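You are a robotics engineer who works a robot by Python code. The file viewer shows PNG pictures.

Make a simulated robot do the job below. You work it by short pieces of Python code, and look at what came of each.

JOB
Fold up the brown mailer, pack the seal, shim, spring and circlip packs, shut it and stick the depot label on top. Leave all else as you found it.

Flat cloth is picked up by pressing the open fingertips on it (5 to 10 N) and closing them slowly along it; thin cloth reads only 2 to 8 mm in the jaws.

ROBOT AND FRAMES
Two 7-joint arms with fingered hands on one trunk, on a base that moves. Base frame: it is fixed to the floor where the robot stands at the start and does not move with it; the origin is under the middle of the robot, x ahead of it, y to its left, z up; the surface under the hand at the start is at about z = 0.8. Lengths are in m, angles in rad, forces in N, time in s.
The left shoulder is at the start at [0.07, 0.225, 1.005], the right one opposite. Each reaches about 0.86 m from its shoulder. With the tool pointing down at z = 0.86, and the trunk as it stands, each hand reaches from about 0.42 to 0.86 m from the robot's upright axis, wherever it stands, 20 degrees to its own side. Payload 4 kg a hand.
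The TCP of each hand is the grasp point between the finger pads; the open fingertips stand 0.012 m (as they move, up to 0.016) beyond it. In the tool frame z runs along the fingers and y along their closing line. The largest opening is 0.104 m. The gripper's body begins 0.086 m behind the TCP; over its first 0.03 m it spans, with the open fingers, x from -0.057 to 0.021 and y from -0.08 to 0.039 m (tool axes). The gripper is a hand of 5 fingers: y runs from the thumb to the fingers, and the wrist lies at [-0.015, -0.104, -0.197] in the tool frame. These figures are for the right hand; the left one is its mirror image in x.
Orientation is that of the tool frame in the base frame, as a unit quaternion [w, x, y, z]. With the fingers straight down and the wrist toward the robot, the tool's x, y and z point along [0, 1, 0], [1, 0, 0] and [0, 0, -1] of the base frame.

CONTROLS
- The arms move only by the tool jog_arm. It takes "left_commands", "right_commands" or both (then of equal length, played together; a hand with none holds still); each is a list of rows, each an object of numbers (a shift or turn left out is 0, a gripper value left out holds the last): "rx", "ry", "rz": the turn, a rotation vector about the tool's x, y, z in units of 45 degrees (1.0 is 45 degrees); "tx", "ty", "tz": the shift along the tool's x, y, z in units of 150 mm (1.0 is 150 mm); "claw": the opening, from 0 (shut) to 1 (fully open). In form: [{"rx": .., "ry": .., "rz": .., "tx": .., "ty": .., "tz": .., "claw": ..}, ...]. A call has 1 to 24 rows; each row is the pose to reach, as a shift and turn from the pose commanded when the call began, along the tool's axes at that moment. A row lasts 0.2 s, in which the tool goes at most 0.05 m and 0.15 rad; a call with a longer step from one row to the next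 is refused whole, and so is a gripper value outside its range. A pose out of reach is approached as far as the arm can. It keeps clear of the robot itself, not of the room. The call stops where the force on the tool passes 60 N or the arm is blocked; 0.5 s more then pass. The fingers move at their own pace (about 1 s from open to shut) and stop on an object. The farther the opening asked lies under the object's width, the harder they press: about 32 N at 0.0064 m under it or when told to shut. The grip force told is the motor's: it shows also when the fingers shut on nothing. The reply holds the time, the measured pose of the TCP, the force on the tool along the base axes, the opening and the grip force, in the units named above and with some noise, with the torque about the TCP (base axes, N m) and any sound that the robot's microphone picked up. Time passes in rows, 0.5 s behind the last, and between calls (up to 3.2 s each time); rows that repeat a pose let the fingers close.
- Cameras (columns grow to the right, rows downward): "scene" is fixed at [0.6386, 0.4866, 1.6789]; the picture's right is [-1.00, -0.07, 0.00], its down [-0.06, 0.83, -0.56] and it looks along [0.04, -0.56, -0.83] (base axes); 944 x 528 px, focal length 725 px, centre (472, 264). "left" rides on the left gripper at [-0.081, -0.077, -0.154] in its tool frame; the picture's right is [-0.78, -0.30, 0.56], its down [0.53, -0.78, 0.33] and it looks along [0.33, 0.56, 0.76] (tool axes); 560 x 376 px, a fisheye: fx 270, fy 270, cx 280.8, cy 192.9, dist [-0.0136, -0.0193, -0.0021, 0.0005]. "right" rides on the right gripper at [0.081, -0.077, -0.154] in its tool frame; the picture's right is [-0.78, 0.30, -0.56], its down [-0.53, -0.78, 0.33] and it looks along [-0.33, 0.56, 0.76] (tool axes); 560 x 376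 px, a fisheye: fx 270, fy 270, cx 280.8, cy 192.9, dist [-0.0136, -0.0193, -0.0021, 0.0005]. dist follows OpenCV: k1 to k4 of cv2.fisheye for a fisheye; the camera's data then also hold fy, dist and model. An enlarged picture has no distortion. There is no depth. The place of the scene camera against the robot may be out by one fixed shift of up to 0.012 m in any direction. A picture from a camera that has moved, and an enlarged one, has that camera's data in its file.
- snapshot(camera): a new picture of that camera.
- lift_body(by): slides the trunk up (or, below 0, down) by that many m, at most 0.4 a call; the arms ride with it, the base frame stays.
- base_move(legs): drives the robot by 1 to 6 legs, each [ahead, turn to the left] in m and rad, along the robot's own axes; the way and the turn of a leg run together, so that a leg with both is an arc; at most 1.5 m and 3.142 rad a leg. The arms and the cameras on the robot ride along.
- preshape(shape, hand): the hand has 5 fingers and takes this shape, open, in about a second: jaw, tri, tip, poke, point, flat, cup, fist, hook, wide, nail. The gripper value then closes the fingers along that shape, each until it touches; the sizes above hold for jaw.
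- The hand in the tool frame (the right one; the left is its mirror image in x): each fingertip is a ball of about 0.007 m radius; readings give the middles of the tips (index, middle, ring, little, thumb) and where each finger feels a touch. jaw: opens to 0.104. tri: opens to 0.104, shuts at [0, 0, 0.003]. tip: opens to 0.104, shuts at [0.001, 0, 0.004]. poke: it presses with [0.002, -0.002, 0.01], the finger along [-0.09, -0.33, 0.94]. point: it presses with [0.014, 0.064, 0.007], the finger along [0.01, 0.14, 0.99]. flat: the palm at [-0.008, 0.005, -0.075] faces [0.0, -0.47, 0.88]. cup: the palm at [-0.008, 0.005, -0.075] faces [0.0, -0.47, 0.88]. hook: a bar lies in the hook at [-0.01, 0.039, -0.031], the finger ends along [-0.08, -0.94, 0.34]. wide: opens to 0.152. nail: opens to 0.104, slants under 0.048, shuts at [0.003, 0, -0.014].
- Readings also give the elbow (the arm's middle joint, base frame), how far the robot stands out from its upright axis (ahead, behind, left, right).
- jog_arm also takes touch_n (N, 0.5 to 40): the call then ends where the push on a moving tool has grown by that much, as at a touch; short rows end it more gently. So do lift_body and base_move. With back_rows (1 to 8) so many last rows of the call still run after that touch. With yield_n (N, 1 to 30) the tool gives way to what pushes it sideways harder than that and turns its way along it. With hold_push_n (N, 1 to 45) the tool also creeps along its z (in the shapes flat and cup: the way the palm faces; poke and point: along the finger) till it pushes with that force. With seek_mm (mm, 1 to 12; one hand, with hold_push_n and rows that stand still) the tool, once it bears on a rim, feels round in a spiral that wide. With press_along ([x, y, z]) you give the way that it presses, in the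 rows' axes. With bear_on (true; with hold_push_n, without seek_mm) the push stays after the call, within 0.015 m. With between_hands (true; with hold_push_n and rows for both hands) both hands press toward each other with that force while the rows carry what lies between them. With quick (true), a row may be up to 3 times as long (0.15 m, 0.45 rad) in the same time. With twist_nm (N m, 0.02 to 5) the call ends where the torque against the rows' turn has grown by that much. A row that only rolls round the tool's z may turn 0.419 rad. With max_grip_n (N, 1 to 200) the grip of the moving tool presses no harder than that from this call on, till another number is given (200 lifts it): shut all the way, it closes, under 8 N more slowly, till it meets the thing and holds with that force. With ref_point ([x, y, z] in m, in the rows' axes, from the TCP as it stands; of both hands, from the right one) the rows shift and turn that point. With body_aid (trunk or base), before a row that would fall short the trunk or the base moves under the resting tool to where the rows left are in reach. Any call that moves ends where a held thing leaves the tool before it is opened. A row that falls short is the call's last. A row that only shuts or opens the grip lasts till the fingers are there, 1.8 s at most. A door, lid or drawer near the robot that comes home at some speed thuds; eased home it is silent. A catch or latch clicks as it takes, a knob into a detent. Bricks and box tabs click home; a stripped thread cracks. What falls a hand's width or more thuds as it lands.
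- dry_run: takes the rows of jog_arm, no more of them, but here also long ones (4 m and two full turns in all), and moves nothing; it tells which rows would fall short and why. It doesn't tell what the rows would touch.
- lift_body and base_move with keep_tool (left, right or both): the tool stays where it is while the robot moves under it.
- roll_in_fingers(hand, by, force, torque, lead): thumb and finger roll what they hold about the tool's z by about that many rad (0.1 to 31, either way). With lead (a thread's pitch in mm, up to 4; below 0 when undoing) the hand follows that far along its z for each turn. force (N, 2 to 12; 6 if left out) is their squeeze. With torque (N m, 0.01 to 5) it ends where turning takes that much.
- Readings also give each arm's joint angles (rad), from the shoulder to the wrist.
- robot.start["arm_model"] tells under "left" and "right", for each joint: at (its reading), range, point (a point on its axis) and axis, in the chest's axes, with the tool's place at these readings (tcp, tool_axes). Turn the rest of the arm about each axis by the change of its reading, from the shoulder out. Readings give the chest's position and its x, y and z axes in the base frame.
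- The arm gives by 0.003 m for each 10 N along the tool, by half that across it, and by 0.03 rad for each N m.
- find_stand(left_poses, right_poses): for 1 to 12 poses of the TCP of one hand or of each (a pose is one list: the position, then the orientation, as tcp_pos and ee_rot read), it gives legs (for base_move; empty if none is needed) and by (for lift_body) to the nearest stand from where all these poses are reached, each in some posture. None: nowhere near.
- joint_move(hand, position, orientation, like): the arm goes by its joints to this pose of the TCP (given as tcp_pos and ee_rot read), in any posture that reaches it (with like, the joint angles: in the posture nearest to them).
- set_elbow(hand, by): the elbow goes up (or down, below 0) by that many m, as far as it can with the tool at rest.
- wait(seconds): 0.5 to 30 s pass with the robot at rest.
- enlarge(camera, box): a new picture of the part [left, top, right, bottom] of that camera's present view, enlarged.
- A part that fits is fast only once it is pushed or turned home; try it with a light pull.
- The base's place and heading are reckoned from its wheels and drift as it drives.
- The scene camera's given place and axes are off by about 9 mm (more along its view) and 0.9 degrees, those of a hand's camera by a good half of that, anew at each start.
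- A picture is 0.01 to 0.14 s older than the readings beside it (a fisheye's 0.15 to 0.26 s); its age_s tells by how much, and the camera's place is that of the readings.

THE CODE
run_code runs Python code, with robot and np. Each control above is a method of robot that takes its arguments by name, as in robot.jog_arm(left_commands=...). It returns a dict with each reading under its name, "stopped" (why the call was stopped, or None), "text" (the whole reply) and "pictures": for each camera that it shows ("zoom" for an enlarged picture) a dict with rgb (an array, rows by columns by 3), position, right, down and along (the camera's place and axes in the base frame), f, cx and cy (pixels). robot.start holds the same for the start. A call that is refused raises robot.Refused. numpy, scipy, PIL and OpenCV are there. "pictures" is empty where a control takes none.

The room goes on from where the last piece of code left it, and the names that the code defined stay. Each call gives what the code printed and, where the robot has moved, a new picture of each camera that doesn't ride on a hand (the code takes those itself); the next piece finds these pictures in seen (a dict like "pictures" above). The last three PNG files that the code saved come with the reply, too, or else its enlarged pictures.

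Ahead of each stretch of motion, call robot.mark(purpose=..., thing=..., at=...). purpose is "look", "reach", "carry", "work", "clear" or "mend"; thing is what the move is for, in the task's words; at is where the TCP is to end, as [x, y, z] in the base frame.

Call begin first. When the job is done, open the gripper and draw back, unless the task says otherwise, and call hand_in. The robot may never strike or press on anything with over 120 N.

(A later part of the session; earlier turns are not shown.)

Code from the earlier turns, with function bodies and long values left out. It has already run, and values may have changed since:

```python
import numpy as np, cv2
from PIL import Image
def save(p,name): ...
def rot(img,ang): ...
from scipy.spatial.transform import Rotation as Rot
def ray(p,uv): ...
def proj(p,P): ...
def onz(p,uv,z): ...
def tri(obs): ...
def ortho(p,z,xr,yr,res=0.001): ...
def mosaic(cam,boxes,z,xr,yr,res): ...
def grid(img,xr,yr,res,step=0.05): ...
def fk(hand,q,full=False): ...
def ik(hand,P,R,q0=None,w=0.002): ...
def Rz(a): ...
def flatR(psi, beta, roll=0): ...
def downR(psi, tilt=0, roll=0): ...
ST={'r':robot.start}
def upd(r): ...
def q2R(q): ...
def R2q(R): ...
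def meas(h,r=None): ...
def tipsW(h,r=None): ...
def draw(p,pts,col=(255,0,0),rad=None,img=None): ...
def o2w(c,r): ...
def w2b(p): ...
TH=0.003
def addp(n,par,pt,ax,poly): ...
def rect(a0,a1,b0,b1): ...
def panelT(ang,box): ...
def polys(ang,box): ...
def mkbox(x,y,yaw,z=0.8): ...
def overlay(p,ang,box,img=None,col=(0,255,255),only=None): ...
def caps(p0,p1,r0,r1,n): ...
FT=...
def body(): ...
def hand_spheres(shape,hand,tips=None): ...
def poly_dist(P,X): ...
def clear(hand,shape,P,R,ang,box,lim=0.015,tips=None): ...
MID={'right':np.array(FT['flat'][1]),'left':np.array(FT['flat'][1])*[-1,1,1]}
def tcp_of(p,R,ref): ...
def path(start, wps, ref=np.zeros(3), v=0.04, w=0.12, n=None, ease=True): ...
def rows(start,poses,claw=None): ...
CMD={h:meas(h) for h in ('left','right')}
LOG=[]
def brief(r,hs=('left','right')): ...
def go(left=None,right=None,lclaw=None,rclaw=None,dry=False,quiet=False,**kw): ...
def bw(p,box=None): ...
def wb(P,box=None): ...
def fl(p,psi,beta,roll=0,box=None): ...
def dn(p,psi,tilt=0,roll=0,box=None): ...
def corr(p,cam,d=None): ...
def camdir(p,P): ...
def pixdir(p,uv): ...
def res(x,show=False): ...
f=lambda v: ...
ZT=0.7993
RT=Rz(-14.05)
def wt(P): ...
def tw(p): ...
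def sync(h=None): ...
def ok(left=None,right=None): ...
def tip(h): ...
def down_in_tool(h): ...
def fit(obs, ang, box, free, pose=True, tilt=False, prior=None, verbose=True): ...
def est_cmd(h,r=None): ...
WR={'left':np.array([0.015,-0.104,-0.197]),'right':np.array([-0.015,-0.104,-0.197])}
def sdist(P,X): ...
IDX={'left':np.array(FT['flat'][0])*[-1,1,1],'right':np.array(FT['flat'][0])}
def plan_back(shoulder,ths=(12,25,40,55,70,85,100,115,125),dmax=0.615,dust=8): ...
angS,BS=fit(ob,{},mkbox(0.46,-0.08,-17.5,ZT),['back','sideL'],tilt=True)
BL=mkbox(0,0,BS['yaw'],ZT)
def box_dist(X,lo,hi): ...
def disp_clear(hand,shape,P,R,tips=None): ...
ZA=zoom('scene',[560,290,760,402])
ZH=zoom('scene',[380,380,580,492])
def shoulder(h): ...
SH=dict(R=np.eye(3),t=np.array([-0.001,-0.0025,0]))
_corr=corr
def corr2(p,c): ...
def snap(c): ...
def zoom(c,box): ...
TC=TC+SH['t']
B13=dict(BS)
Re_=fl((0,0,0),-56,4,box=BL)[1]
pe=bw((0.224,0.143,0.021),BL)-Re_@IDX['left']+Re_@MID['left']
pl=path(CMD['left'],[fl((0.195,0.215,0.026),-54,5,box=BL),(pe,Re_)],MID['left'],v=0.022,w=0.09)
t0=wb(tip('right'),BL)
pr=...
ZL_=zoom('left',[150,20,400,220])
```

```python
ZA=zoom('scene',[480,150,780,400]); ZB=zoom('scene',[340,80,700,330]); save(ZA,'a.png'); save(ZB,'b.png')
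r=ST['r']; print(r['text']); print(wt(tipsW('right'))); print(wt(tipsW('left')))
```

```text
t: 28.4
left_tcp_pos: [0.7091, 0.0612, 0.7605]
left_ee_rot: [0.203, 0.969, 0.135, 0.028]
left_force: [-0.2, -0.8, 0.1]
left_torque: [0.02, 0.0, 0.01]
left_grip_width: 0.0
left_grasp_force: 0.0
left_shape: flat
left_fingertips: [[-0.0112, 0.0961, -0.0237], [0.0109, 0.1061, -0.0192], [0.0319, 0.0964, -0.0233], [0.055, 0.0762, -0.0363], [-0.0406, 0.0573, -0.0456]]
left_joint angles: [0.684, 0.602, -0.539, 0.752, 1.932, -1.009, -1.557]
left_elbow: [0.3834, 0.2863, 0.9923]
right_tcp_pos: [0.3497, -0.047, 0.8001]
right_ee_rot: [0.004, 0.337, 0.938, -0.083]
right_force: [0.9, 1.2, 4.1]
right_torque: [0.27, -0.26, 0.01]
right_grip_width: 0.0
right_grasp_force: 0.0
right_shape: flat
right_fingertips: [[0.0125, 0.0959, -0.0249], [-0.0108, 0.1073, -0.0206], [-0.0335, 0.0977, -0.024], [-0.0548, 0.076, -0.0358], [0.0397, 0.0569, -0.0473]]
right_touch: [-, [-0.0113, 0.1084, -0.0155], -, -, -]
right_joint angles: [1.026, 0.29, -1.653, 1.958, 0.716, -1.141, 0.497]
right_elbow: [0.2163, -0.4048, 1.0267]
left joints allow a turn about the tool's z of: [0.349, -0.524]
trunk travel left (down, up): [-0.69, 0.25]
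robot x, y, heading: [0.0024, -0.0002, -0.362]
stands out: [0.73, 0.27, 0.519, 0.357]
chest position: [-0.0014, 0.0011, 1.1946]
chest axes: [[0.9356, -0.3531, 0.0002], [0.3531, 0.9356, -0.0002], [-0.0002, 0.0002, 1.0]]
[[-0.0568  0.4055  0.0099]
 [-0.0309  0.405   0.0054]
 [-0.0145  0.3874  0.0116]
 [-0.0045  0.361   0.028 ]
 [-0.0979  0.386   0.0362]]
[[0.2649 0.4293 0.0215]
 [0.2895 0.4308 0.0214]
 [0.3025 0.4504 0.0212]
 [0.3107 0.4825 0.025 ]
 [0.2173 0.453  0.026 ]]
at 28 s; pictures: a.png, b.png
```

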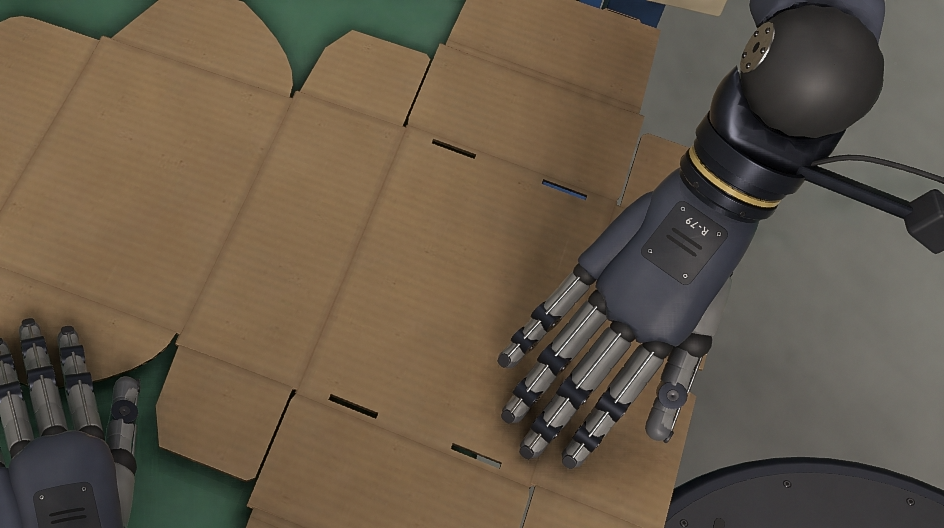

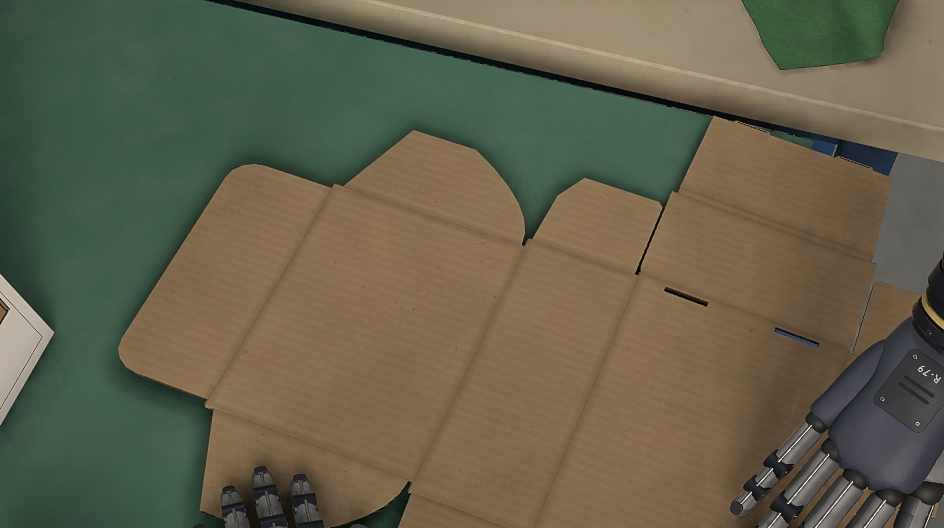

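```python
ob=[(ZA,'base',(.057,-.1123),(433,143)),(ZA,'base',(-.057,-.1123),(586,196)),(ZA,'base',(.057,.1123),(330,397)),(ZA,'base',(-.057,.1123),(500,465)),(ZA,'ebL',(.1435,.1885),(161,446)),
(ZB,'lid',(.3126,-.108),(334,184)),(ZB,'lid',(.3126,.108),(206,405)),(ZB,'dustL',(.279,.182),(201,511)),(ZB,'dustR',(.279,-.182),(414,130)),(ZB,'inR',(.071,-.2905),(714,116)),(ZB,'inR',(-.071,-.2905),(891,177)),
(ZL_,'ebL',(.1435,.1885),(326,374))]
angS,BS=fit(ob,{},mkbox(0.46,-0.08,-17.5,ZT),['back'],tilt=True)
BL=mkbox(0,0,BS['yaw'],ZT); c=wt(BS['C']); BL['C']=tw([np.hypot(c[0],c[2]),c[1],0])
CMD['right']=(est_cmd('right')[0],CMD['right'][1]); print(wb(tip('right'),BL))
pl=path(CMD['left'],[fl((0.200,0.212,0.024),-54,5,box=BL)],MID['left'],v=0.025)
P,R=CMD['right']; pr=[(P,R)]*(len(pl)-1)+path(CMD['right'],[(tip('right')+[0,0,-0.008],R)],MID['right'],n=4)
if ok(left=pl,right=pr):
    robot.mark(purpose='mend',thing='brown mailer',at=pr[-1][0].tolist())
    r=go(left=pl,right=pr); print(wt(tipsW('right')))
ZL_=zoom('left',[150,20,400,220]); Image.fromarray(overlay(ZL_,{'back':-4},B13)).save('b.png')
```

```text
fit [  0.4604  -0.0823 -19.038    0.0013  -3.831    0.2638  -2.9809] ['back'] res mm [1.5 1.2 0.5 1.3 1.  0.3 0.8 0.5 1.  0.2 1.  1.1] table [0.029  0.3033 0.0013]
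[-0.0693  0.0922  0.0007]
t 30.5 stopped: None
  left tcp [0.6844 0.1339 0.7634] F [-0.7, 0.0, -0.4] T [-0.03, 0.0, 0.0] w 0.0 gf 0.1 err [ 1.6 -0.4 -1.7] rot [-0.1 -0.2 -0. ] q [ 0.53  0.77 -0.49  0.91  2.03 -1.02 -1.56]
  right tcp [ 0.3509 -0.047   0.7931] F [-0.8, 0.4, 3.1] T [0.28, -0.26, 0.07] w 0.0 gf 0.0 err [1.4 0.3 2.2] rot [ 0.8 -1.2  0.5] q [ 1.02  0.29 -1.66  1.94  0.71 -1.13  0.49]
  > right_touch: [-, [-0.0124, 0.1061, -0.0125], -, -, -]
  > left joints allow a turn about the tool's z of: [0.524, -0.698]
  > right joints allow a turn about the tool's z of: [1.222, -2.443]
[[-0.0558  0.4058  0.0033]
 [-0.0321  0.4025 -0.0037]
 [-0.0135  0.3878  0.005 ]
 [-0.0034  0.3613  0.0212]
 [-0.0969  0.3862  0.0295]]
at 31 s; pictures: scene, b.png
```

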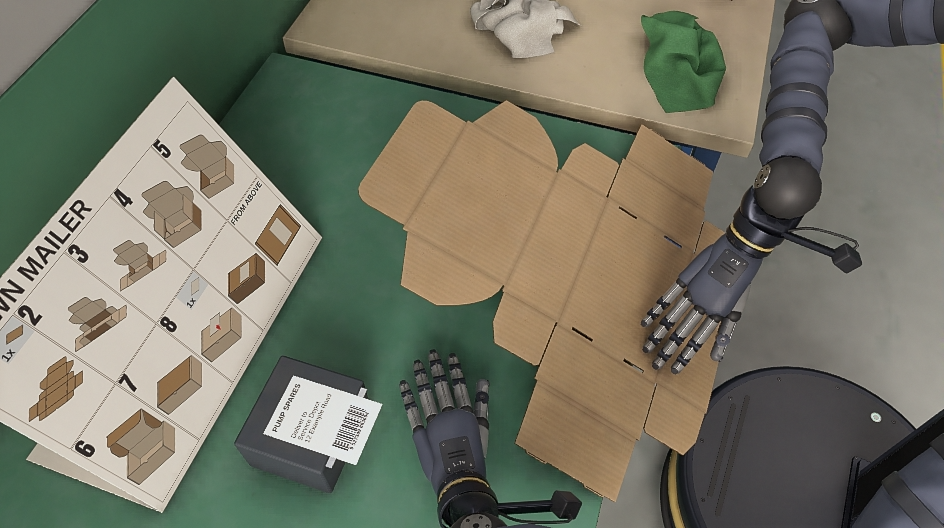

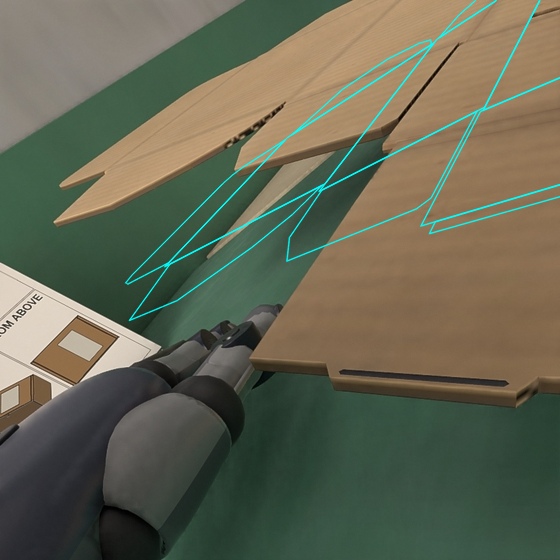

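```python
def tilted(B,deg):
    e=RT@[0,1,0]; Rr=Rot.from_rotvec(-e*np.radians(deg)).as_matrix(); p0=tw([0,wt(B['C'])[1],0])
    return dict(C=p0+Rr@(B['C']-p0),R=Rr@B['R'],yaw=B['yaw'])
Re_=fl((0,0,0),-56,4,box=BL)[1]; pe=bw((0.226,0.143,0.023),BL)-Re_@IDX['left']+Re_@MID['left']
pl=path(CMD['left'],[(pe,Re_)],MID['left'],v=0.025)
for P,R in pl: print(clear('left','flat',P,R,{'back':-4},tilted(BL,24),0.02),clear('left','flat',P,R,{'back':-4},tilted(BL,10),0.02),disp_clear('left','flat',P,R))
t0=wb(tip('right'),BL)
pr=[CMD['right']]*len(pl)+path(CMD['right'],[(bw(t0+[0,0,0.02],BL),CMD['right'][1]),fl((-0.03,0.08,0.032),55,36,-2,box=BL),fl((0.015,0.042,0.03),36,31,box=BL),fl((0.018,0.04,0.012),36,31,box=BL)],MID['right'],v=0.014,w=0.09)
print(len(pr))
if ok(left=pl,right=pr):
    robot.mark(purpose='reach',thing='brown mailer',at=pl[-1][0].tolist())
    r=go(left=pl,right=pr); print(wb(tipsW('right'),BL),wb(tipsW('left'),BL))
ZL_=zoom('left',[150,20,400,220]); Image.fromarray(overlay(ZL_,{'back':8},BL)).save('b.png')
```

```text
{'z': 'index 5'} {'inL': 'thumb 18', 'z': 'index 12'} little 30
{'z': 'index 5'} {'dustL': 'middle 8', 'ebL': 'thumb 7', 'z': 'index 11'} palm 28
{'z': 'index 4'} {'dustL': 'index 4', 'ebL': 'thumb 7', 'z': 'index 11'} palm 25
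{'inL': 'cam 16', 'z': 'index 4'} {'dustL': 'index 2', 'ebL': 'thumb 9', 'z': 'index 11'} palm 22
{'inL': 'cam 12', 'z': 'index 4'} {'dustL': 'index 0', 'ebL': 'thumb 11', 'z': 'index 11'} palm 21
18
t 34.7 stopped: None
  left tcp [0.7131 0.054  0.763 ] F [-0.3, 0.3, -0.8] T [0.05, 0.01, -0.01] w 0.0961 gf 0.1 err [ 0.6 -2.2 -0. ] rot [0.2 0.3 0.1] q [ 0.72  0.58 -0.56  0.7   1.94 -1.03 -1.58]
  right tcp [ 0.3873 -0.0711  0.7996] F [-1.4, -0.7, 1.3] T [0.05, -0.28, 0.03] w 0.0 gf 0.0 err [ 0.2 -0.2  1.9] rot [-0.  -0.8  0.3] q [ 0.89  0.32 -1.55  1.97  0.39 -1.29  1.  ]
  > left_touch: [[-0.0123, 0.075, -0.0571], -, -, -, -]
  > right_touch: [-, [-0.0108, 0.1079, -0.0151], -, -, -]
  > left joints allow a turn about the tool's z of: [0.175, -0.524]
  > right joints allow a turn about the tool's z of: [1.047, -3.84]
[[-0.0022  0.0542  0.0214]
 [ 0.0196  0.0425  0.0173]
 [ 0.0244  0.019   0.0191]
 [ 0.0219 -0.0116  0.0333]
 [-0.049   0.0536  0.0452]] [[0.2288 0.1405 0.026 ]
 [0.2537 0.1445 0.02  ]
 [0.2653 0.164  0.0237]
 [0.2711 0.1966 0.0274]
 [0.1802 0.1604 0.0287]]
at 35 s; pictures: scene, b.png
```

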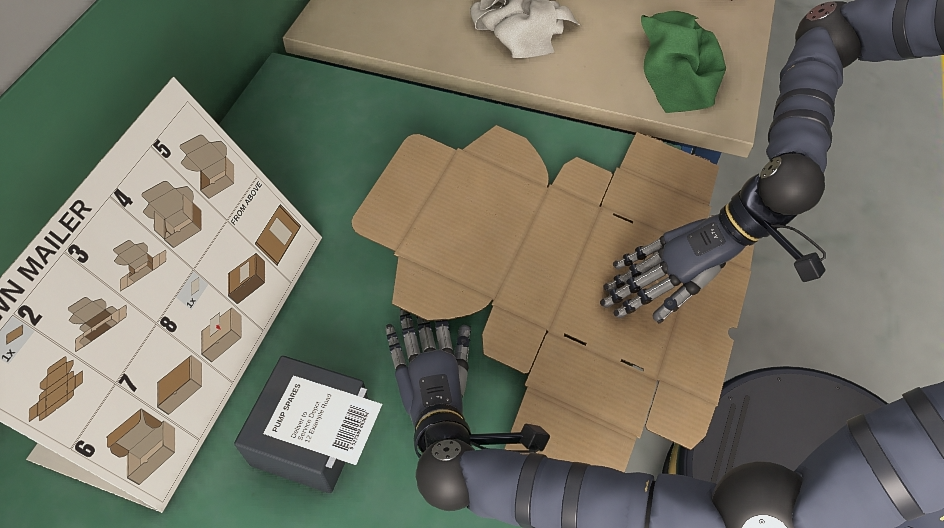

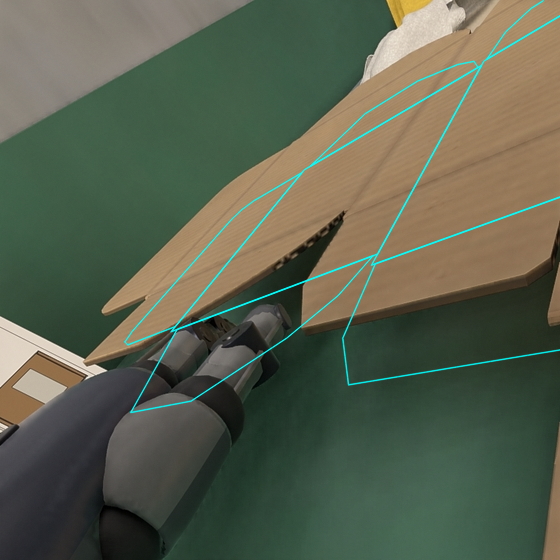

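```python
MCP=[(0.010,0.0275,-0.077),(-0.010,0.028,-0.077),(-0.029,0.024,-0.079),(-0.046,0.016,-0.083)]
def body():
    S=[];N=[]
    for x_ in (0.002,-0.018,-0.038): c=caps((x_,0.010,-0.090),(x_*0.6-0.006,-0.048,-0.122),0.017,0.022,4); S+=c; N+=['palm']*4
    S+=caps((-0.015,-0.066,-0.147),(-0.015,-0.104,-0.197),0.040,0.052,3); N+=['wrist']*3
    S+=caps((0.088,-0.086,-0.166),(0.02,-0.085,-0.17),0.020,0.010,4); N+=['cam']*4
    return S,N
def hand_spheres(shape,hand,tips=None):
    S,N=body(); T=np.array(FT[shape]) if tips is None else np.array(tips)
    for i,n in enumerate(['index','middle','ring','little']):
        m=np.array(MCP[i]); d=T[i]-m; nn=np.array([0,d[2],-d[1]]); nn/=np.linalg.norm(nn)
        Lg=[0.087,0.096,0.092,0.078][i]; hgt=0.005 if shape=='flat' else 0.5*np.sqrt(max(Lg**2-d@d,1e-4))*0.85
        mid=m+d*0.56+nn*hgt; c=caps(T[i],mid,0.007,0.0105,6)+caps(mid,m,0.0105,0.010,6); S+=c; N+=[n]*len(c)
    if shape=='flat': c=caps(T[4],(0.034,0.005,-0.078),0.0075,0.012,7)+caps((0.032,0.0,-0.081),(0.016,-0.032,-0.1),0.015,0.016,4)
    else:
        m=np.array([0.004,-0.042+(T[4][1]+0.06)*0.25,-0.052]); c=caps(T[4],m,0.0075,0.012,7)+caps(m,(0.006,-0.035,-0.097),0.015,0.016,4)
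    S+=c; N+=['thumb']*len(c); S=np.array(S)
    if hand=='left': S[:,0]*=-1
    return S,np.array(N)
SL,NL=hand_spheres('flat','left')
def press(h,n,rows_=6,bear=True,**kw):
    P,R=CMD[h]; r=go(**{h:[(P,R)]*rows_},hold_push_n=n,press_along=down_in_tool(h),bear_on=bear,quiet=True,**kw)
    CMD[h]=(np.r_[P[:2],est_cmd(h)[0][2]],R); brief(r); return r
robot.mark(purpose='work',thing='brown mailer',at=(CMD['right'][0]-[0,0,0.015]).tolist())
r=press('right',17); print(wb(tipsW('right'),BL),wb(tipsW('left'),BL))
ZL_=zoom('left',[150,20,400,220]); Image.fromarray(overlay(ZL_,{'back':14},BL)).save('b.png')
ZA=zoom('scene',[340,100,760,480]); Image.fromarray(overlay(ZA,{'back':14},BL)).save('a.png')
V=plan_back(shoulder('left'),ths=(15,25,40,55,70,85,100,115,125),dmax=0.622)
```

```text
t 36.4 stopped: None
  left tcp [0.7129 0.0536 0.7635] F [1.0, -0.5, -0.8] T [0.13, 0.06, 0.04] w 0.0 gf 0.0 err [ 0.4 -2.6  0.5] rot [0.4 0.2 0.1] q [ 0.72  0.58 -0.56  0.7   1.94 -1.03 -1.58]
  right tcp [ 0.3883 -0.0715  0.7849] F [-1.0, -0.4, 10.4] T [0.22, -1.05, -0.09] w 0.0 gf 0.0 err [ 1.2 -0.6  3.1] rot [ 0.7 -2.7  0.3] q [ 0.85  0.33 -1.56  1.94  0.32 -1.24  1.02]
  > left_mean force: [0.14, 0.33, -1.56]
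  > left_touch: [[-0.0145, 0.0761, -0.0551], -, -, -, -]
  > right_mean force: [-1.42, -0.56, 6.23]
  > right_still pressing with: 17
  > right_touch: [[0.0122, 0.0962, -0.0185], [-0.0114, 0.109, -0.0185], [-0.0319, 0.0976, -0.0178], -, -]
  > right joints allow a turn about the tool's z of: [1.047, -3.665]
[[-0.0007  0.054   0.0109]
 [ 0.0223  0.0425  0.0087]
 [ 0.0262  0.0184  0.0097]
 [ 0.0221 -0.0124  0.0213]
 [-0.0493  0.0525  0.0326]] [[0.2286 0.1382 0.0291]
 [0.2535 0.1438 0.0204]
 [0.2651 0.1633 0.0241]
 [0.271  0.1959 0.0279]
 [0.18   0.1598 0.029 ]]
15 [ 0.235  0.15  -0.551  0.152 -0.011  0.002] viol [ 0.   0.   0.   0.   0.   0.  -9.1  0.   0.   0. ] wd 0.597
25 [ 0.235  0.15  -0.548  0.162 -0.007  0.002] viol [ 0.   0.   0.   0.   0.   0.  -7.9  0.   0.   0. ] wd 0.577
40 [ 0.235  0.15  -0.553  0.162 -0.008  0.002] viol [ 0.   0.   0.   0.   0.   0.  -7.9  0.   0.   0. ] wd 0.549
55 [ 0.235  0.15  -0.536  0.171  0.007  0.002] viol [ 0.   0.   0.   0.   0.   0.  -7.9  0.   0.   0. ] wd 0.507
70 [ 0.235  0.15  -0.486  0.173  0.062  0.002] viol [ 0.   0.   0.   0.   0.   0.  -7.9  0.   0.   0. ] wd 0.445
85 [ 0.231  0.143 -0.348  0.073  0.359  0.002] viol [ 0.   0.   0.   0.   0.   0.  -8.4  0.   0.   0. ] wd 0.334
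100 [ 0.231  0.143 -0.36   0.082  0.351  0.002] viol [ 0.   0.   0.   0.   0.   0.  -9.1  0.   0.   0. ] wd 0.306
115 [ 0.228  0.14  -0.424  0.136  0.254  0.003] viol [  0.    0.    0.    0.    0.    0.  -10.3   0.    0.    0. ] wd 0.306
125 [ 0.227  0.14  -0.561  0.236  0.158  0.   ] viol [ 0.   0.   0.   0.   0.   0.  -0.1  0.   0.   0. ] wd 0.340
at 36 s; pictures: scene, b.png, a.png
```

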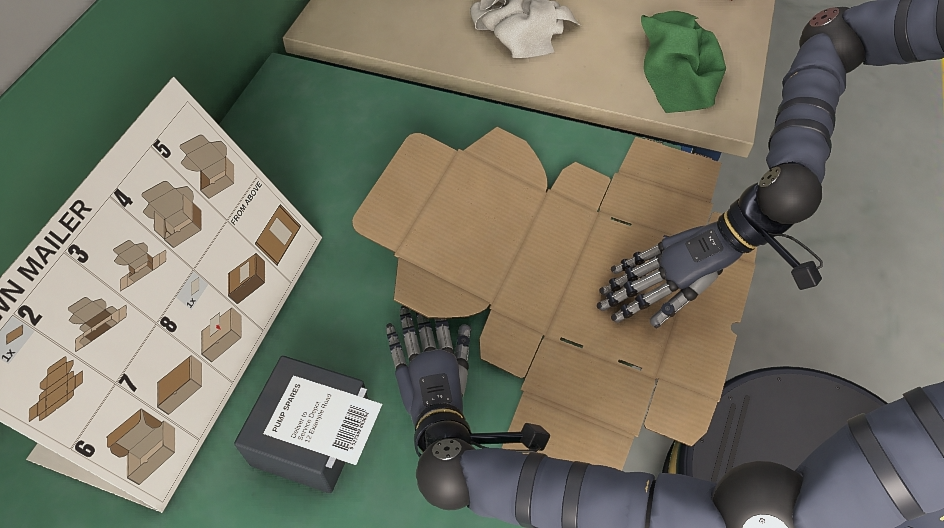

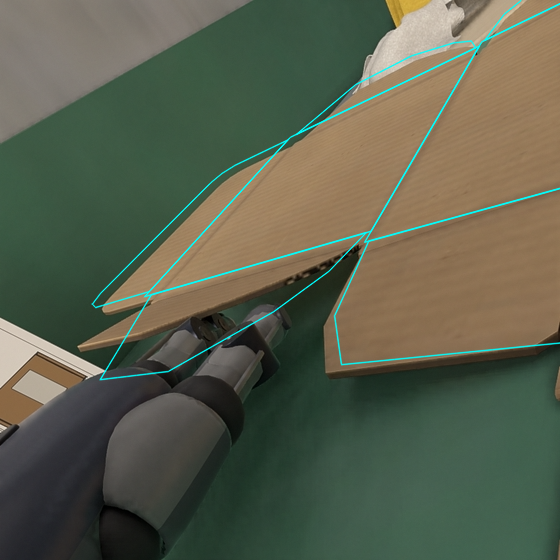

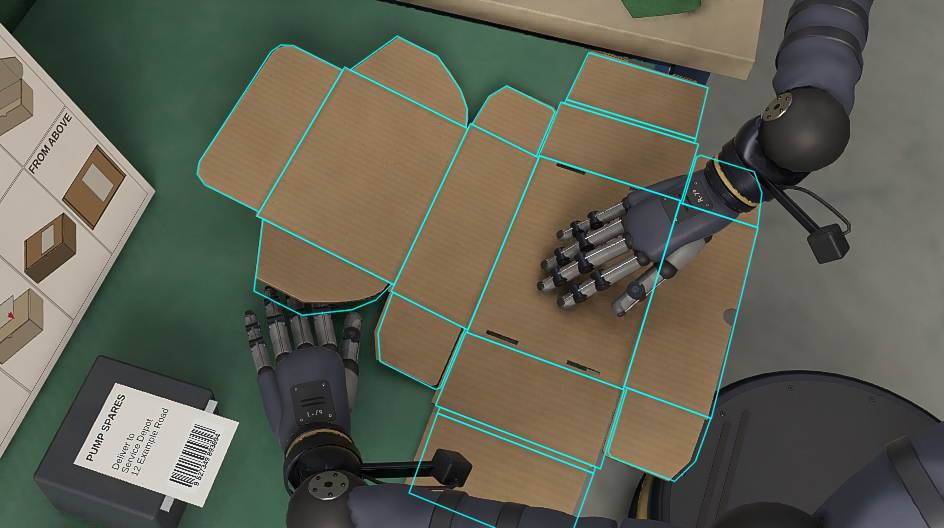

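```python
def back_pose(th,dust=8):
    ths=[12,25,40,55,70,85,100,115,130]; psi=np.interp(th,ths,[-56,-60,-66,-74,-81,-85,-86,-86,-86]); be=np.interp(th,ths,[2,-6,-10,-10,-8,-4,0,2,4])
    R,t=panelT({'back':th,'dustL':dust},BL)['dustL']; p=R@np.array([0.227,0.137,-0.0075])+t; Rh=BL['R']@flatR(psi,be,0)
    return p-Rh@IDX['left']+Rh@MID['left'],Rh
for th in (20,30,40,55,70,85,100,115):
    P,R=tcp_of(*back_pose(th),MID['left']); print(th,np.linalg.norm(P+R@WR['left']-shoulder('left')).round(3),clear('left','flat',P,R,{'back':th,'dustL':12},BL,0.012),clear('left','flat',P,R,{'back':th-5,'dustL':20},BL,0.012))
pl=path(CMD['left'],[back_pose(t) for t in (22,35,48,60)],MID['left'],v=0.018,w=0.09); print(len(pl))
if ok(left=pl+path(pl[-1],[back_pose(t) for t in (75,90,105,118)],MID['left'],v=0.025)):
    robot.mark(purpose='work',thing='brown mailer',at=pl[-1][0].tolist())
    r=go(left=pl); print(r['right_force'])
ZL_=zoom('left',[100,0,460,260]); Image.fromarray(overlay(ZL_,{'back':58,'dustL':12},BL)).save('b.png')
ZA=zoom('scene',[340,60,760,480]); Image.fromarray(overlay(ZA,{'back':58,'dustL':12},BL)).save('a.png')
```

```text
20 0.62 {'dustL': 'index -10'} {'dustL': 'index -11'}
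30 0.624 {'dustL': 'index -9'} {'dustL': 'index -10'}
40 0.624 {'dustL': 'index -7'} {'dustL': 'index -9'}
55 0.622 {'dustL': 'index -4'} {'dustL': 'index -7'}
70 0.611 {'dustL': 'index -0'} {'dustL': 'index -6'}
85 0.584 {'dustL': 'index 3'} {'dustL': 'index -6'}
100 0.548 {'dustL': 'thumb 1'} {'dustL': 'index -6'}
115 0.517 {'dustL': 'thumb -3'} {'dustL': 'index -6'}
10
t 39.0 stopped: None
  left tcp [0.672  0.0552 0.8534] F [1.6, 0.6, -1.3] T [0.03, 0.16, 0.08] w 0.0961 gf 0.1 err [ 1.  -1.2  1. ] rot [0.  0.3 0.4] q [ 0.8   0.62 -0.51  0.66  2.11 -1.47 -1.73]
  > left_touch: [[-0.0163, 0.1013, -0.0328], -, -, -, -]
  > right_still pressing with: 17
  > right_touch: [-, [-0.0112, 0.1067, -0.0168], [-0.0325, 0.0973, -0.0178], -, -]
  > left joints allow a turn about the tool's z of: [0.175, -1.047]
[0.5, -1.9, 16.0]
at 39 s; pictures: scene, b.png, a.png
```

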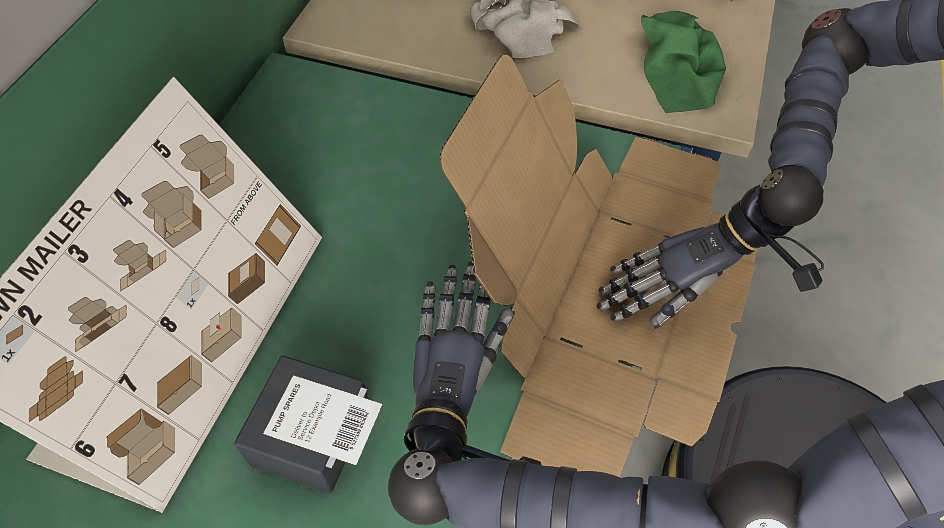

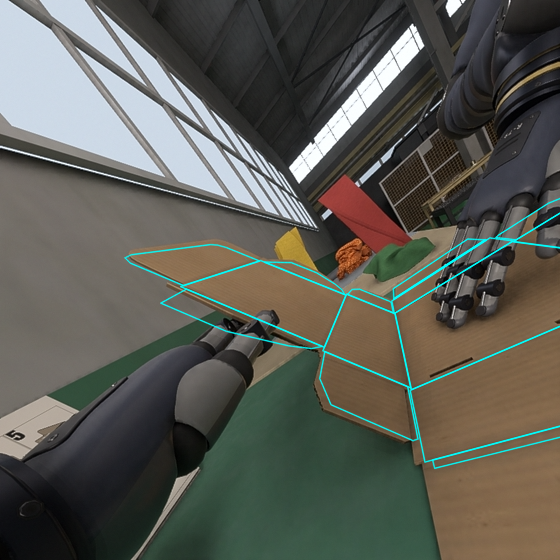

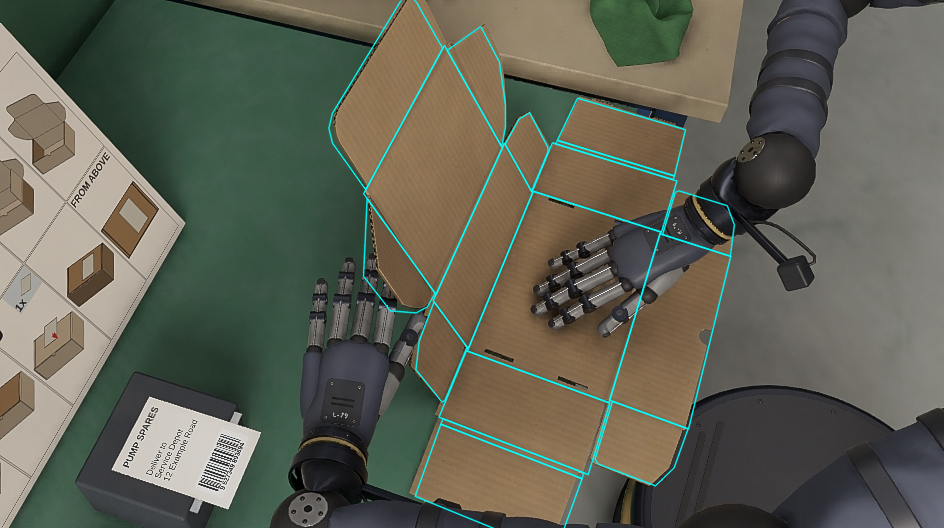

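```python
pl=path(CMD['left'],[back_pose(t) for t in (75,90,102,113)],MID['left'],v=0.02,w=0.09)
robot.mark(purpose='work',thing='brown mailer',at=pl[-1][0].tolist())
if ok(left=pl): r=go(left=pl); print(r['right_force'])
G={'back':108,'lid':6,'dustL':18}
ZL_=zoom('left',[100,0,460,260]); Image.fromarray(overlay(ZL_,G,BL)).save('b.png')
ZA=zoom('scene',[400,60,820,420]); Image.fromarray(overlay(ZA,G,BL)).save('a.png')
```

```text
t 41.3 stopped: None
  left tcp [0.5586 0.1078 0.8788] F [1.4, -0.3, -1.1] T [0.0, 0.07, 0.09] w 0.0961 gf 0.0 err [-0.1 -1.   0.9] rot [-0.   0.1  0.5] q [ 0.46  0.97 -0.48  1.38  2.15 -1.38 -1.51]
  > left_touch: [[-0.0172, 0.0965, -0.022], -, -, -, -]
  > right_still pressing with: 17
  > right_touch: [-, [-0.0108, 0.1057, -0.0162], -, -, -]
  > left joints allow a turn about the tool's z of: [1.745, -1.047]
[1.7, -1.3, 18.7]
at 41 s; pictures: scene, b.png, a.png
```

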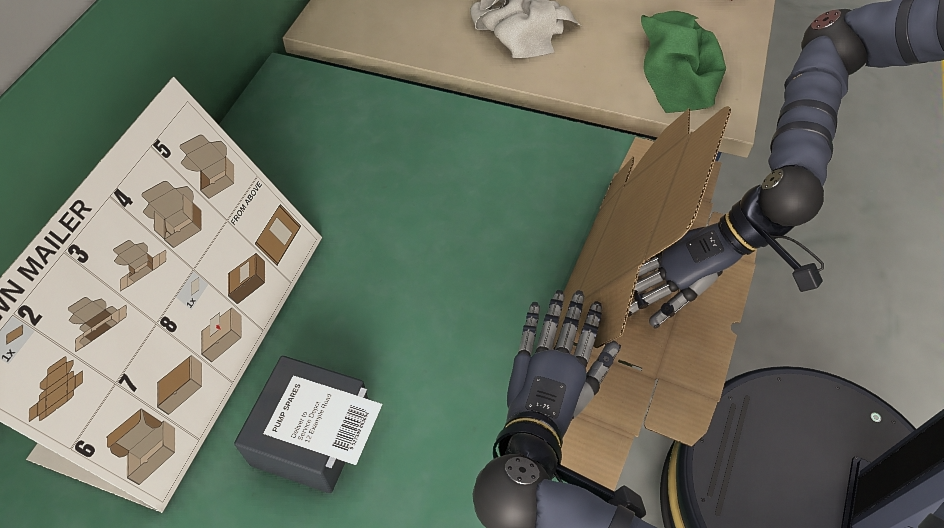

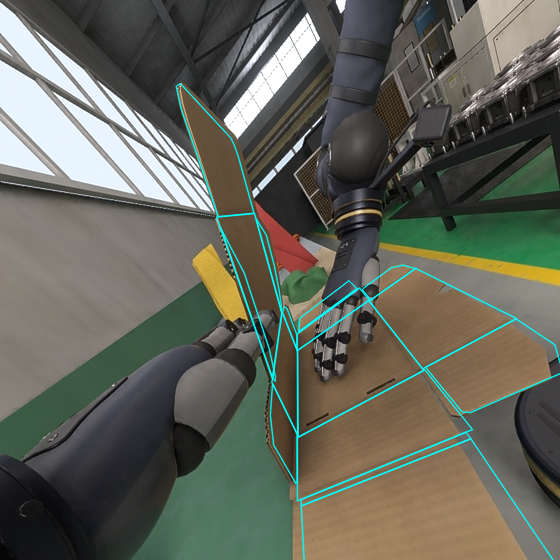

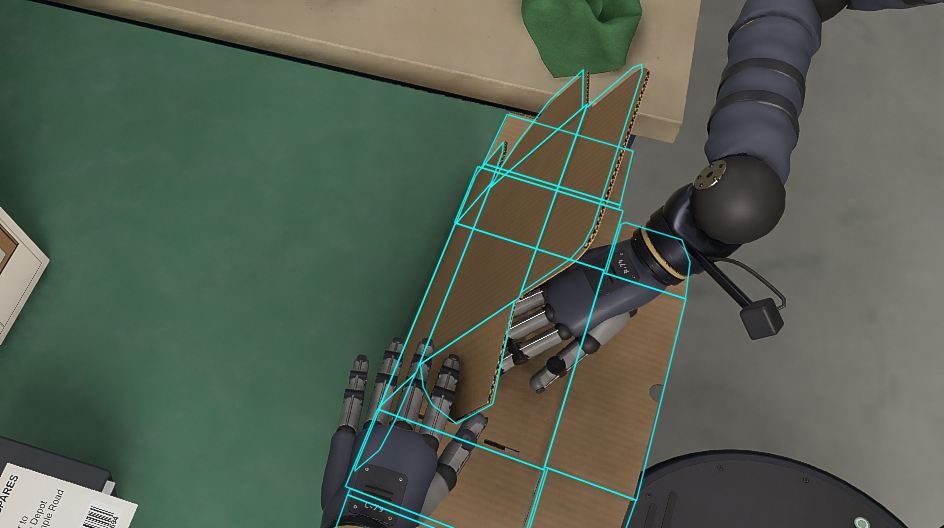

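```python
pl=path(CMD['left'],[back_pose(t) for t in (100,88,78)],MID['left'],v=0.024,w=0.09)
robot.mark(purpose='clear',thing='brown mailer',at=pl[-1][0].tolist())
if ok(left=pl): r=go(left=pl); print(r['right_force'])
G={'back':90,'lid':0,'dustL':0}
ZL_=zoom('left',[100,0,460,260]); Image.fromarray(overlay(ZL_,G,BL)).save('b.png')
ZA=zoom('scene',[400,60,820,420]); Image.fromarray(overlay(ZA,G,BL)).save('a.png')
```

```text
t 43.1 stopped: None
  left tcp [0.6368 0.0716 0.8734] F [0.2, 0.1, 0.3] T [-0.03, 0.05, 0.02] w 0.0 gf 0.0 err [-1.3 -0.7 -0.9] rot [0.1 0.1 0. ] q [ 0.74  0.71 -0.51  0.88  2.09 -1.53 -1.64]
  > left_touch: [[-0.0176, 0.097, -0.0264], -, -, -, -]
  > right_still pressing with: 17
  > right_touch: [-, [-0.0111, 0.1043, -0.0153], -, -, -]
  > left joints allow a turn about the tool's z of: [0.698, -1.222]
[2.9, -0.4, 17.6]
at 43 s; pictures: scene, b.png, a.png
```

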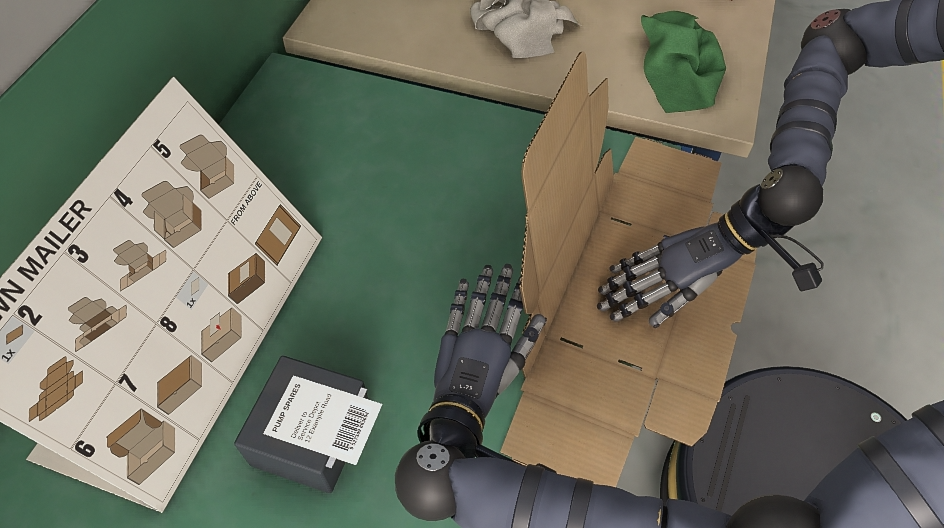

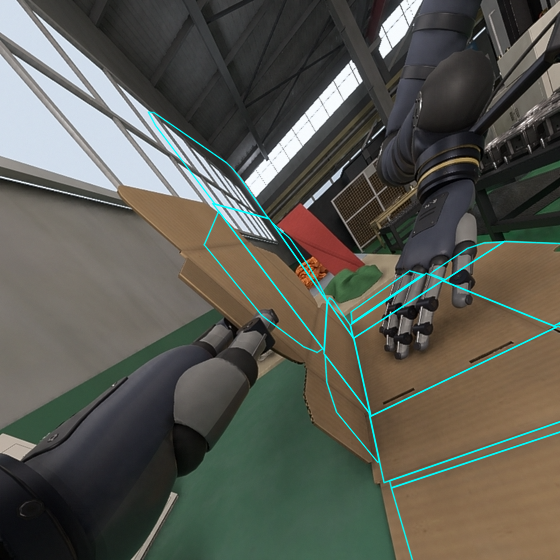

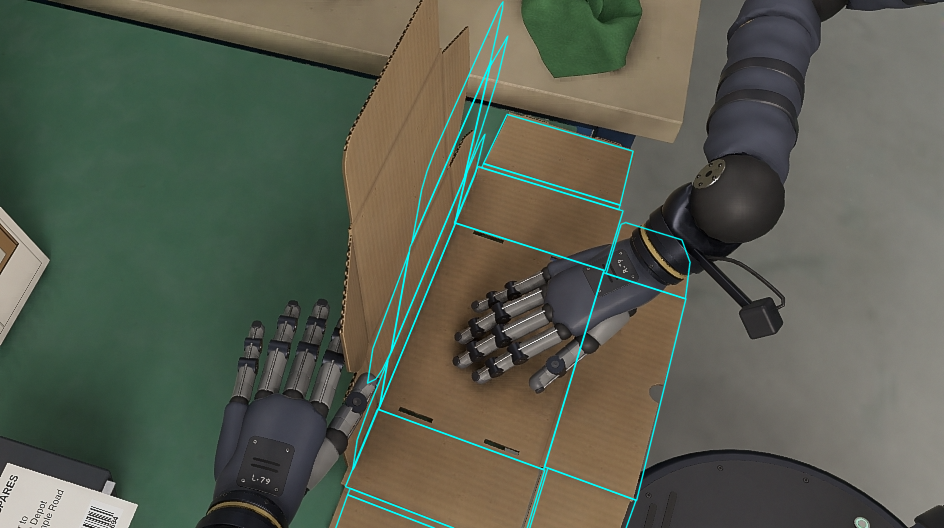

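```python
ZL_=zoom('left',[150,60,400,280]); save(ZL_,'b.png')
ZA=zoom('scene',[470,40,700,230]); ZB=zoom('scene',[470,200,700,390]); Image.fromarray(np.vstack([ZA['rgb'],ZB['rgb']]).astype(np.uint8)).save('a.png')
ZR_=zoom('right',[200,0,560,260]); Image.fromarray(overlay(ZR_,{'back':78},BL)).save('c.png')
for rr in LOG[-4:]: print(rr['t'],rr['left_force'],rr['left_torque'],rr['left_fingertips'][0])
```

```text
36.4 [1.0, -0.5, -0.8] [0.13, 0.06, 0.04] [-0.0124, 0.0987, -0.0276]
39.0 [1.6, 0.6, -1.3] [0.03, 0.16, 0.08] [-0.0115, 0.097, -0.0261]
41.3 [1.4, -0.3, -1.1] [0.0, 0.07, 0.09] [-0.0119, 0.0963, -0.0248]
43.1 [0.2, 0.1, 0.3] [-0.03, 0.05, 0.02] [-0.0115, 0.0968, -0.0247]
at 43 s; pictures: b.png, a.png, c.png
```

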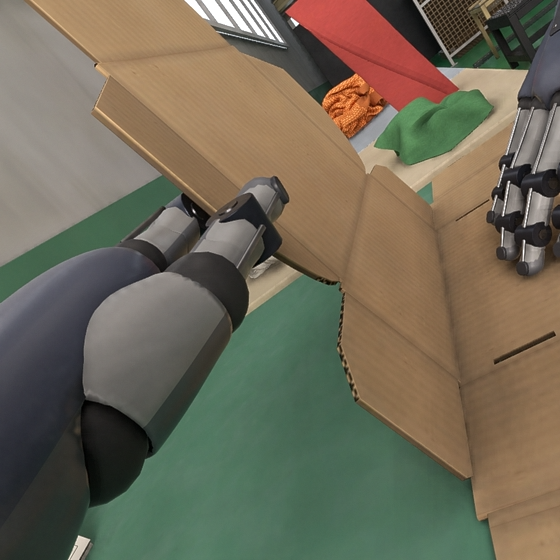

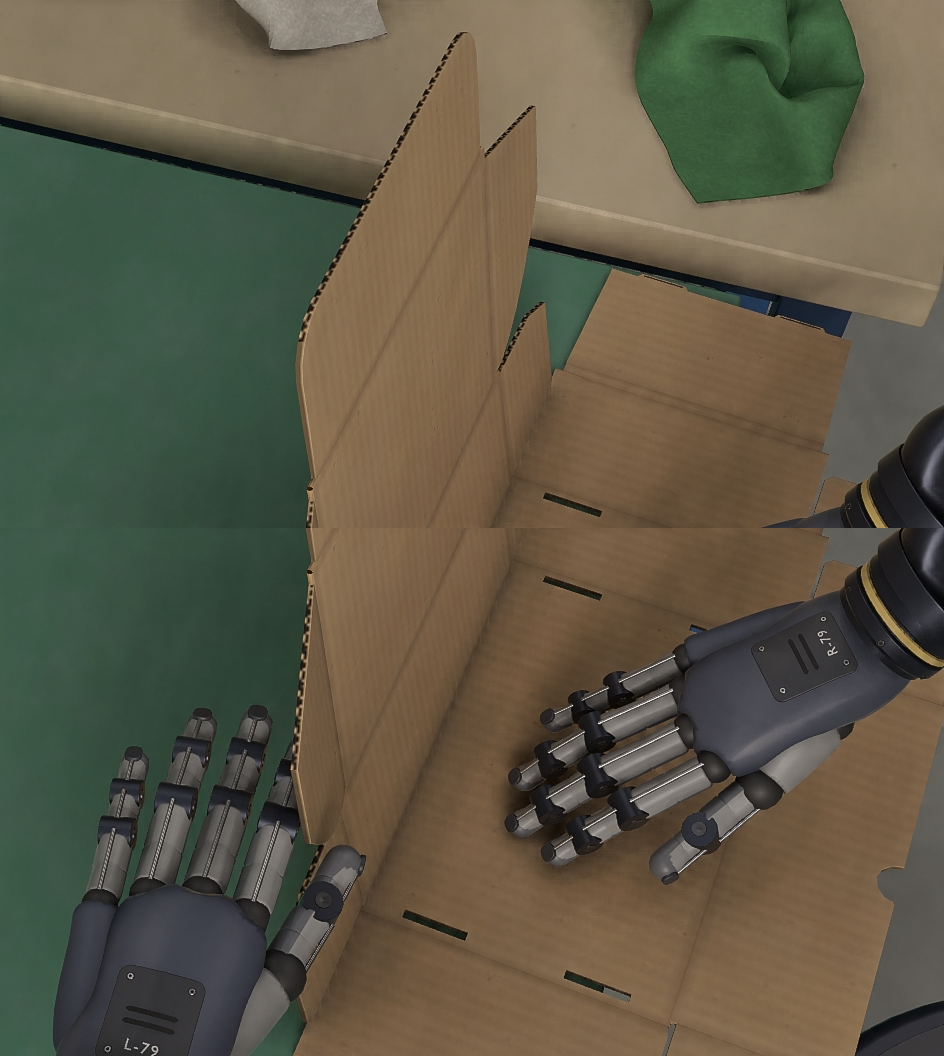

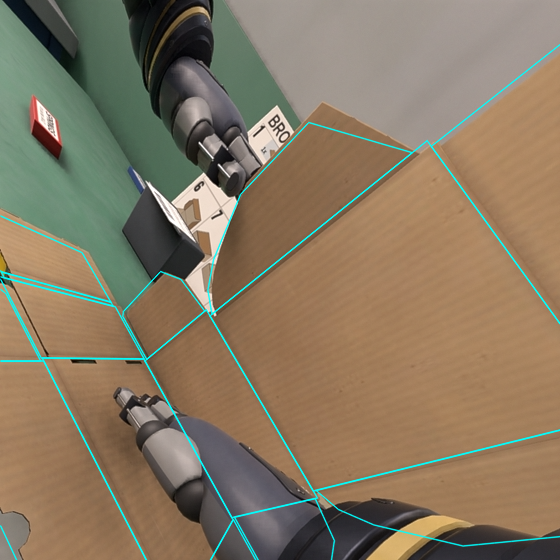

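```python
ob=[(ZA,'base',(.057,-.1123),(544,496)),(ZB,'base',(.057,.1123),(404,387)),(ZB,'base',(-.057,.1123),(630,469)),(ZA,'inR',(.071,-.2905),(612,269)),(ZA,'inR',(-.071,-.2905),(851,341)),
(ZA,'dustR',(.279,-.182),(535,107)),(ZA,'lid',(.3126,-.108),(484,152)),(ZA,'lid',(.3126,.108),(314,490)),(ZA,'ebR',(.1435,-.1885),(545,304)),(ZB,'dustL',(.279,.182),(298,241)),(ZB,'dustL',(.228,.182),(314,314)),
(ZL_,'dustL',(.279,.182),(97,109)),(ZL_,'ebL',(.1435,.1885),(359,397)),(ZL_,'lid',(.3126,.108),(99,64)),(ZL_,'back',(.1612,.116),(346,292)),(ZR_,'dustL',(.279,.182),(323,103)),(ZR_,'lid',(.3126,.108),(428,141))]
ANG,BL=fit(ob,{'back':78},BL,['back','lid','dustL'])
Pm,Rm=meas('right')
for th in (115,120,125,130,135): print(th,clear('right','flat',Pm,Rm,{'back':th,'lid':6},BL,0.02))
```

```text
fit [  0.4619  -0.0829 -19.9899  76.5979   3.3632  14.5388] ['back', 'lid', 'dustL'] res mm [0.5 1.6 0.4 0.9 0.9 0.3 1.9 1.3 1.3 0.4 1.5 1.7 1.5 0.1 1.7 4.2 1.2] table [0.0306 0.3031 0.    ]
115 {'base': 'middle -3', 'z': 'middle 0'}
120 {'base': 'middle -3', 'z': 'middle 0'}
125 {'base': 'middle -3', 'tuck': 'wrist 9', 'z': 'middle 0'}
130 {'base': 'middle -3', 'back': 'little 17', 'lid': 'wrist 3', 'tuck': 'wrist -16', 'dustR': 'wrist 15', 'z': 'middle 0'}
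135 {'base': 'middle -3', 'back': 'little 10', 'lid': 'wrist -13', 'tuck': 'wrist -41', 'dustR': 'wrist 2', 'z': 'middle 0'}
at 43 s; pictures: none, as the robot has not moved
```

```python
def back_pose(th,dust=8):
    ths=[70,85,100,115,130]; psi=np.interp(th,ths,[-81,-85,-88,-91,-92]); be=np.interp(th,ths,[-8,-4,1,6,10])
    R,t=panelT({'back':th,'dustL':dust},BL)['dustL']; p=R@np.array([0.227,0.134,-0.0075])+t; Rh=BL['R']@flatR(psi,be,0)
    return p-Rh@IDX['left']+Rh@MID['left'],Rh
for th in (85,100,115,127):
    P,R=tcp_of(*back_pose(th),MID['left']); S,N=hand_spheres('flat','left'); X=S[:,:3]@R.T+P; Q=polys({'back':th-5,'lid':6,'dustL':18},BL)
    print(th,{n:round(float((poly_dist(Q['dustL'],X)-S[:,3]-TH/2)[N==n].min()*1000),1) for n in ('index','thumb')},clear('left','flat',P,R,{'back':th-5,'lid':6,'dustL':18},BL,0.012))
pl=path(CMD['left'],[back_pose(t) for t in (90,103,115,127)],MID['left'],v=0.022,w=0.09); pl+=[pl[-1]]*2
robot.mark(purpose='work',thing='brown mailer',at=pl[-1][0].tolist())
if ok(left=pl): r=go(left=pl); print(r['right_force'])
G={'back':122,'lid':6,'dustL':18}
ZL_=zoom('left',[100,0,460,260]); Image.fromarray(overlay(ZL_,G,BL)).save('b.png')
ZA=zoom('scene',[400,60,820,420]); Image.fromarray(overlay(ZA,G,BL)).save('a.png')
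pl=path(CMD['left'],[back_pose(t) for t in (115,100,88,80)],MID['left'],v=0.026,w=0.09)
robot.mark(purpose='clear',thing='brown mailer',at=pl[-1][0].tolist())
if ok(left=pl): r=go(left=pl)
G={'back':83,'lid':3,'dustL':13}
ZA=zoom('scene',[470,40,700,230]); ZB=zoom('scene',[470,200,700,390]); Image.fromarray(np.vstack([overlay(ZA,G,BL),overlay(ZB,G,BL)])).save('c.png')
```

```text
85 {'index': -0.9, 'thumb': 1.0} {'dustL': 'index -1'}
100 {'index': -0.9, 'thumb': -2.8} {'dustL': 'thumb -3'}
115 {'index': -0.9, 'thumb': -7.5} {'dustL': 'thumb -7'}
127 {'index': -0.9, 'thumb': -1.5} {'dustL': 'thumb -2'}
t 45.6 stopped: None
  left tcp [0.5419 0.1182 0.8711] F [3.3, 1.1, -1.0] T [-0.03, 0.11, 0.17] w 0.0 gf 0.1 err [-0.1  0.2  0. ] rot [-0.1  0.4  0.3] q [ 0.5   0.99 -0.52  1.43  2.04 -1.44 -1.5 ]
  > left_mean force: [3.62, 0.45, -1.65]
  > left_touch: [[-0.0155, 0.0971, -0.0226], -, -, -, [-0.0359, 0.0554, -0.0514]]
  > right_mean force: [0.31, -1.21, 18.03]
  > right_still pressing with: 17
  > right_touch: [-, [-0.0109, 0.1058, -0.0156], -, -, -]
  > left joints allow a turn about the tool's z of: [1.92, -1.047]
[0.2, -0.5, 18.0]
t 47.5 stopped: None
  left tcp [0.6358 0.066  0.8758] F [0.9, -0.1, -1.1] T [-0.01, 0.0, 0.03] w 0.0961 gf 0.0 err [-1.7 -2.  -0.2] rot [ 0.1 -0.  -0. ] q [ 0.76  0.71 -0.53  0.88  2.09 -1.54 -1.64]
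  > left_touch: [[-0.0192, 0.0852, -0.0351], -, -, -, -]
  > right_still pressing with: 17
  > right_touch: [-, [-0.0104, 0.1053, -0.016], -, -, -]
  > left joints allow a turn about the tool's z of: [0.698, -1.222]
at 48 s; pictures: scene, b.png, a.png, c.png
```

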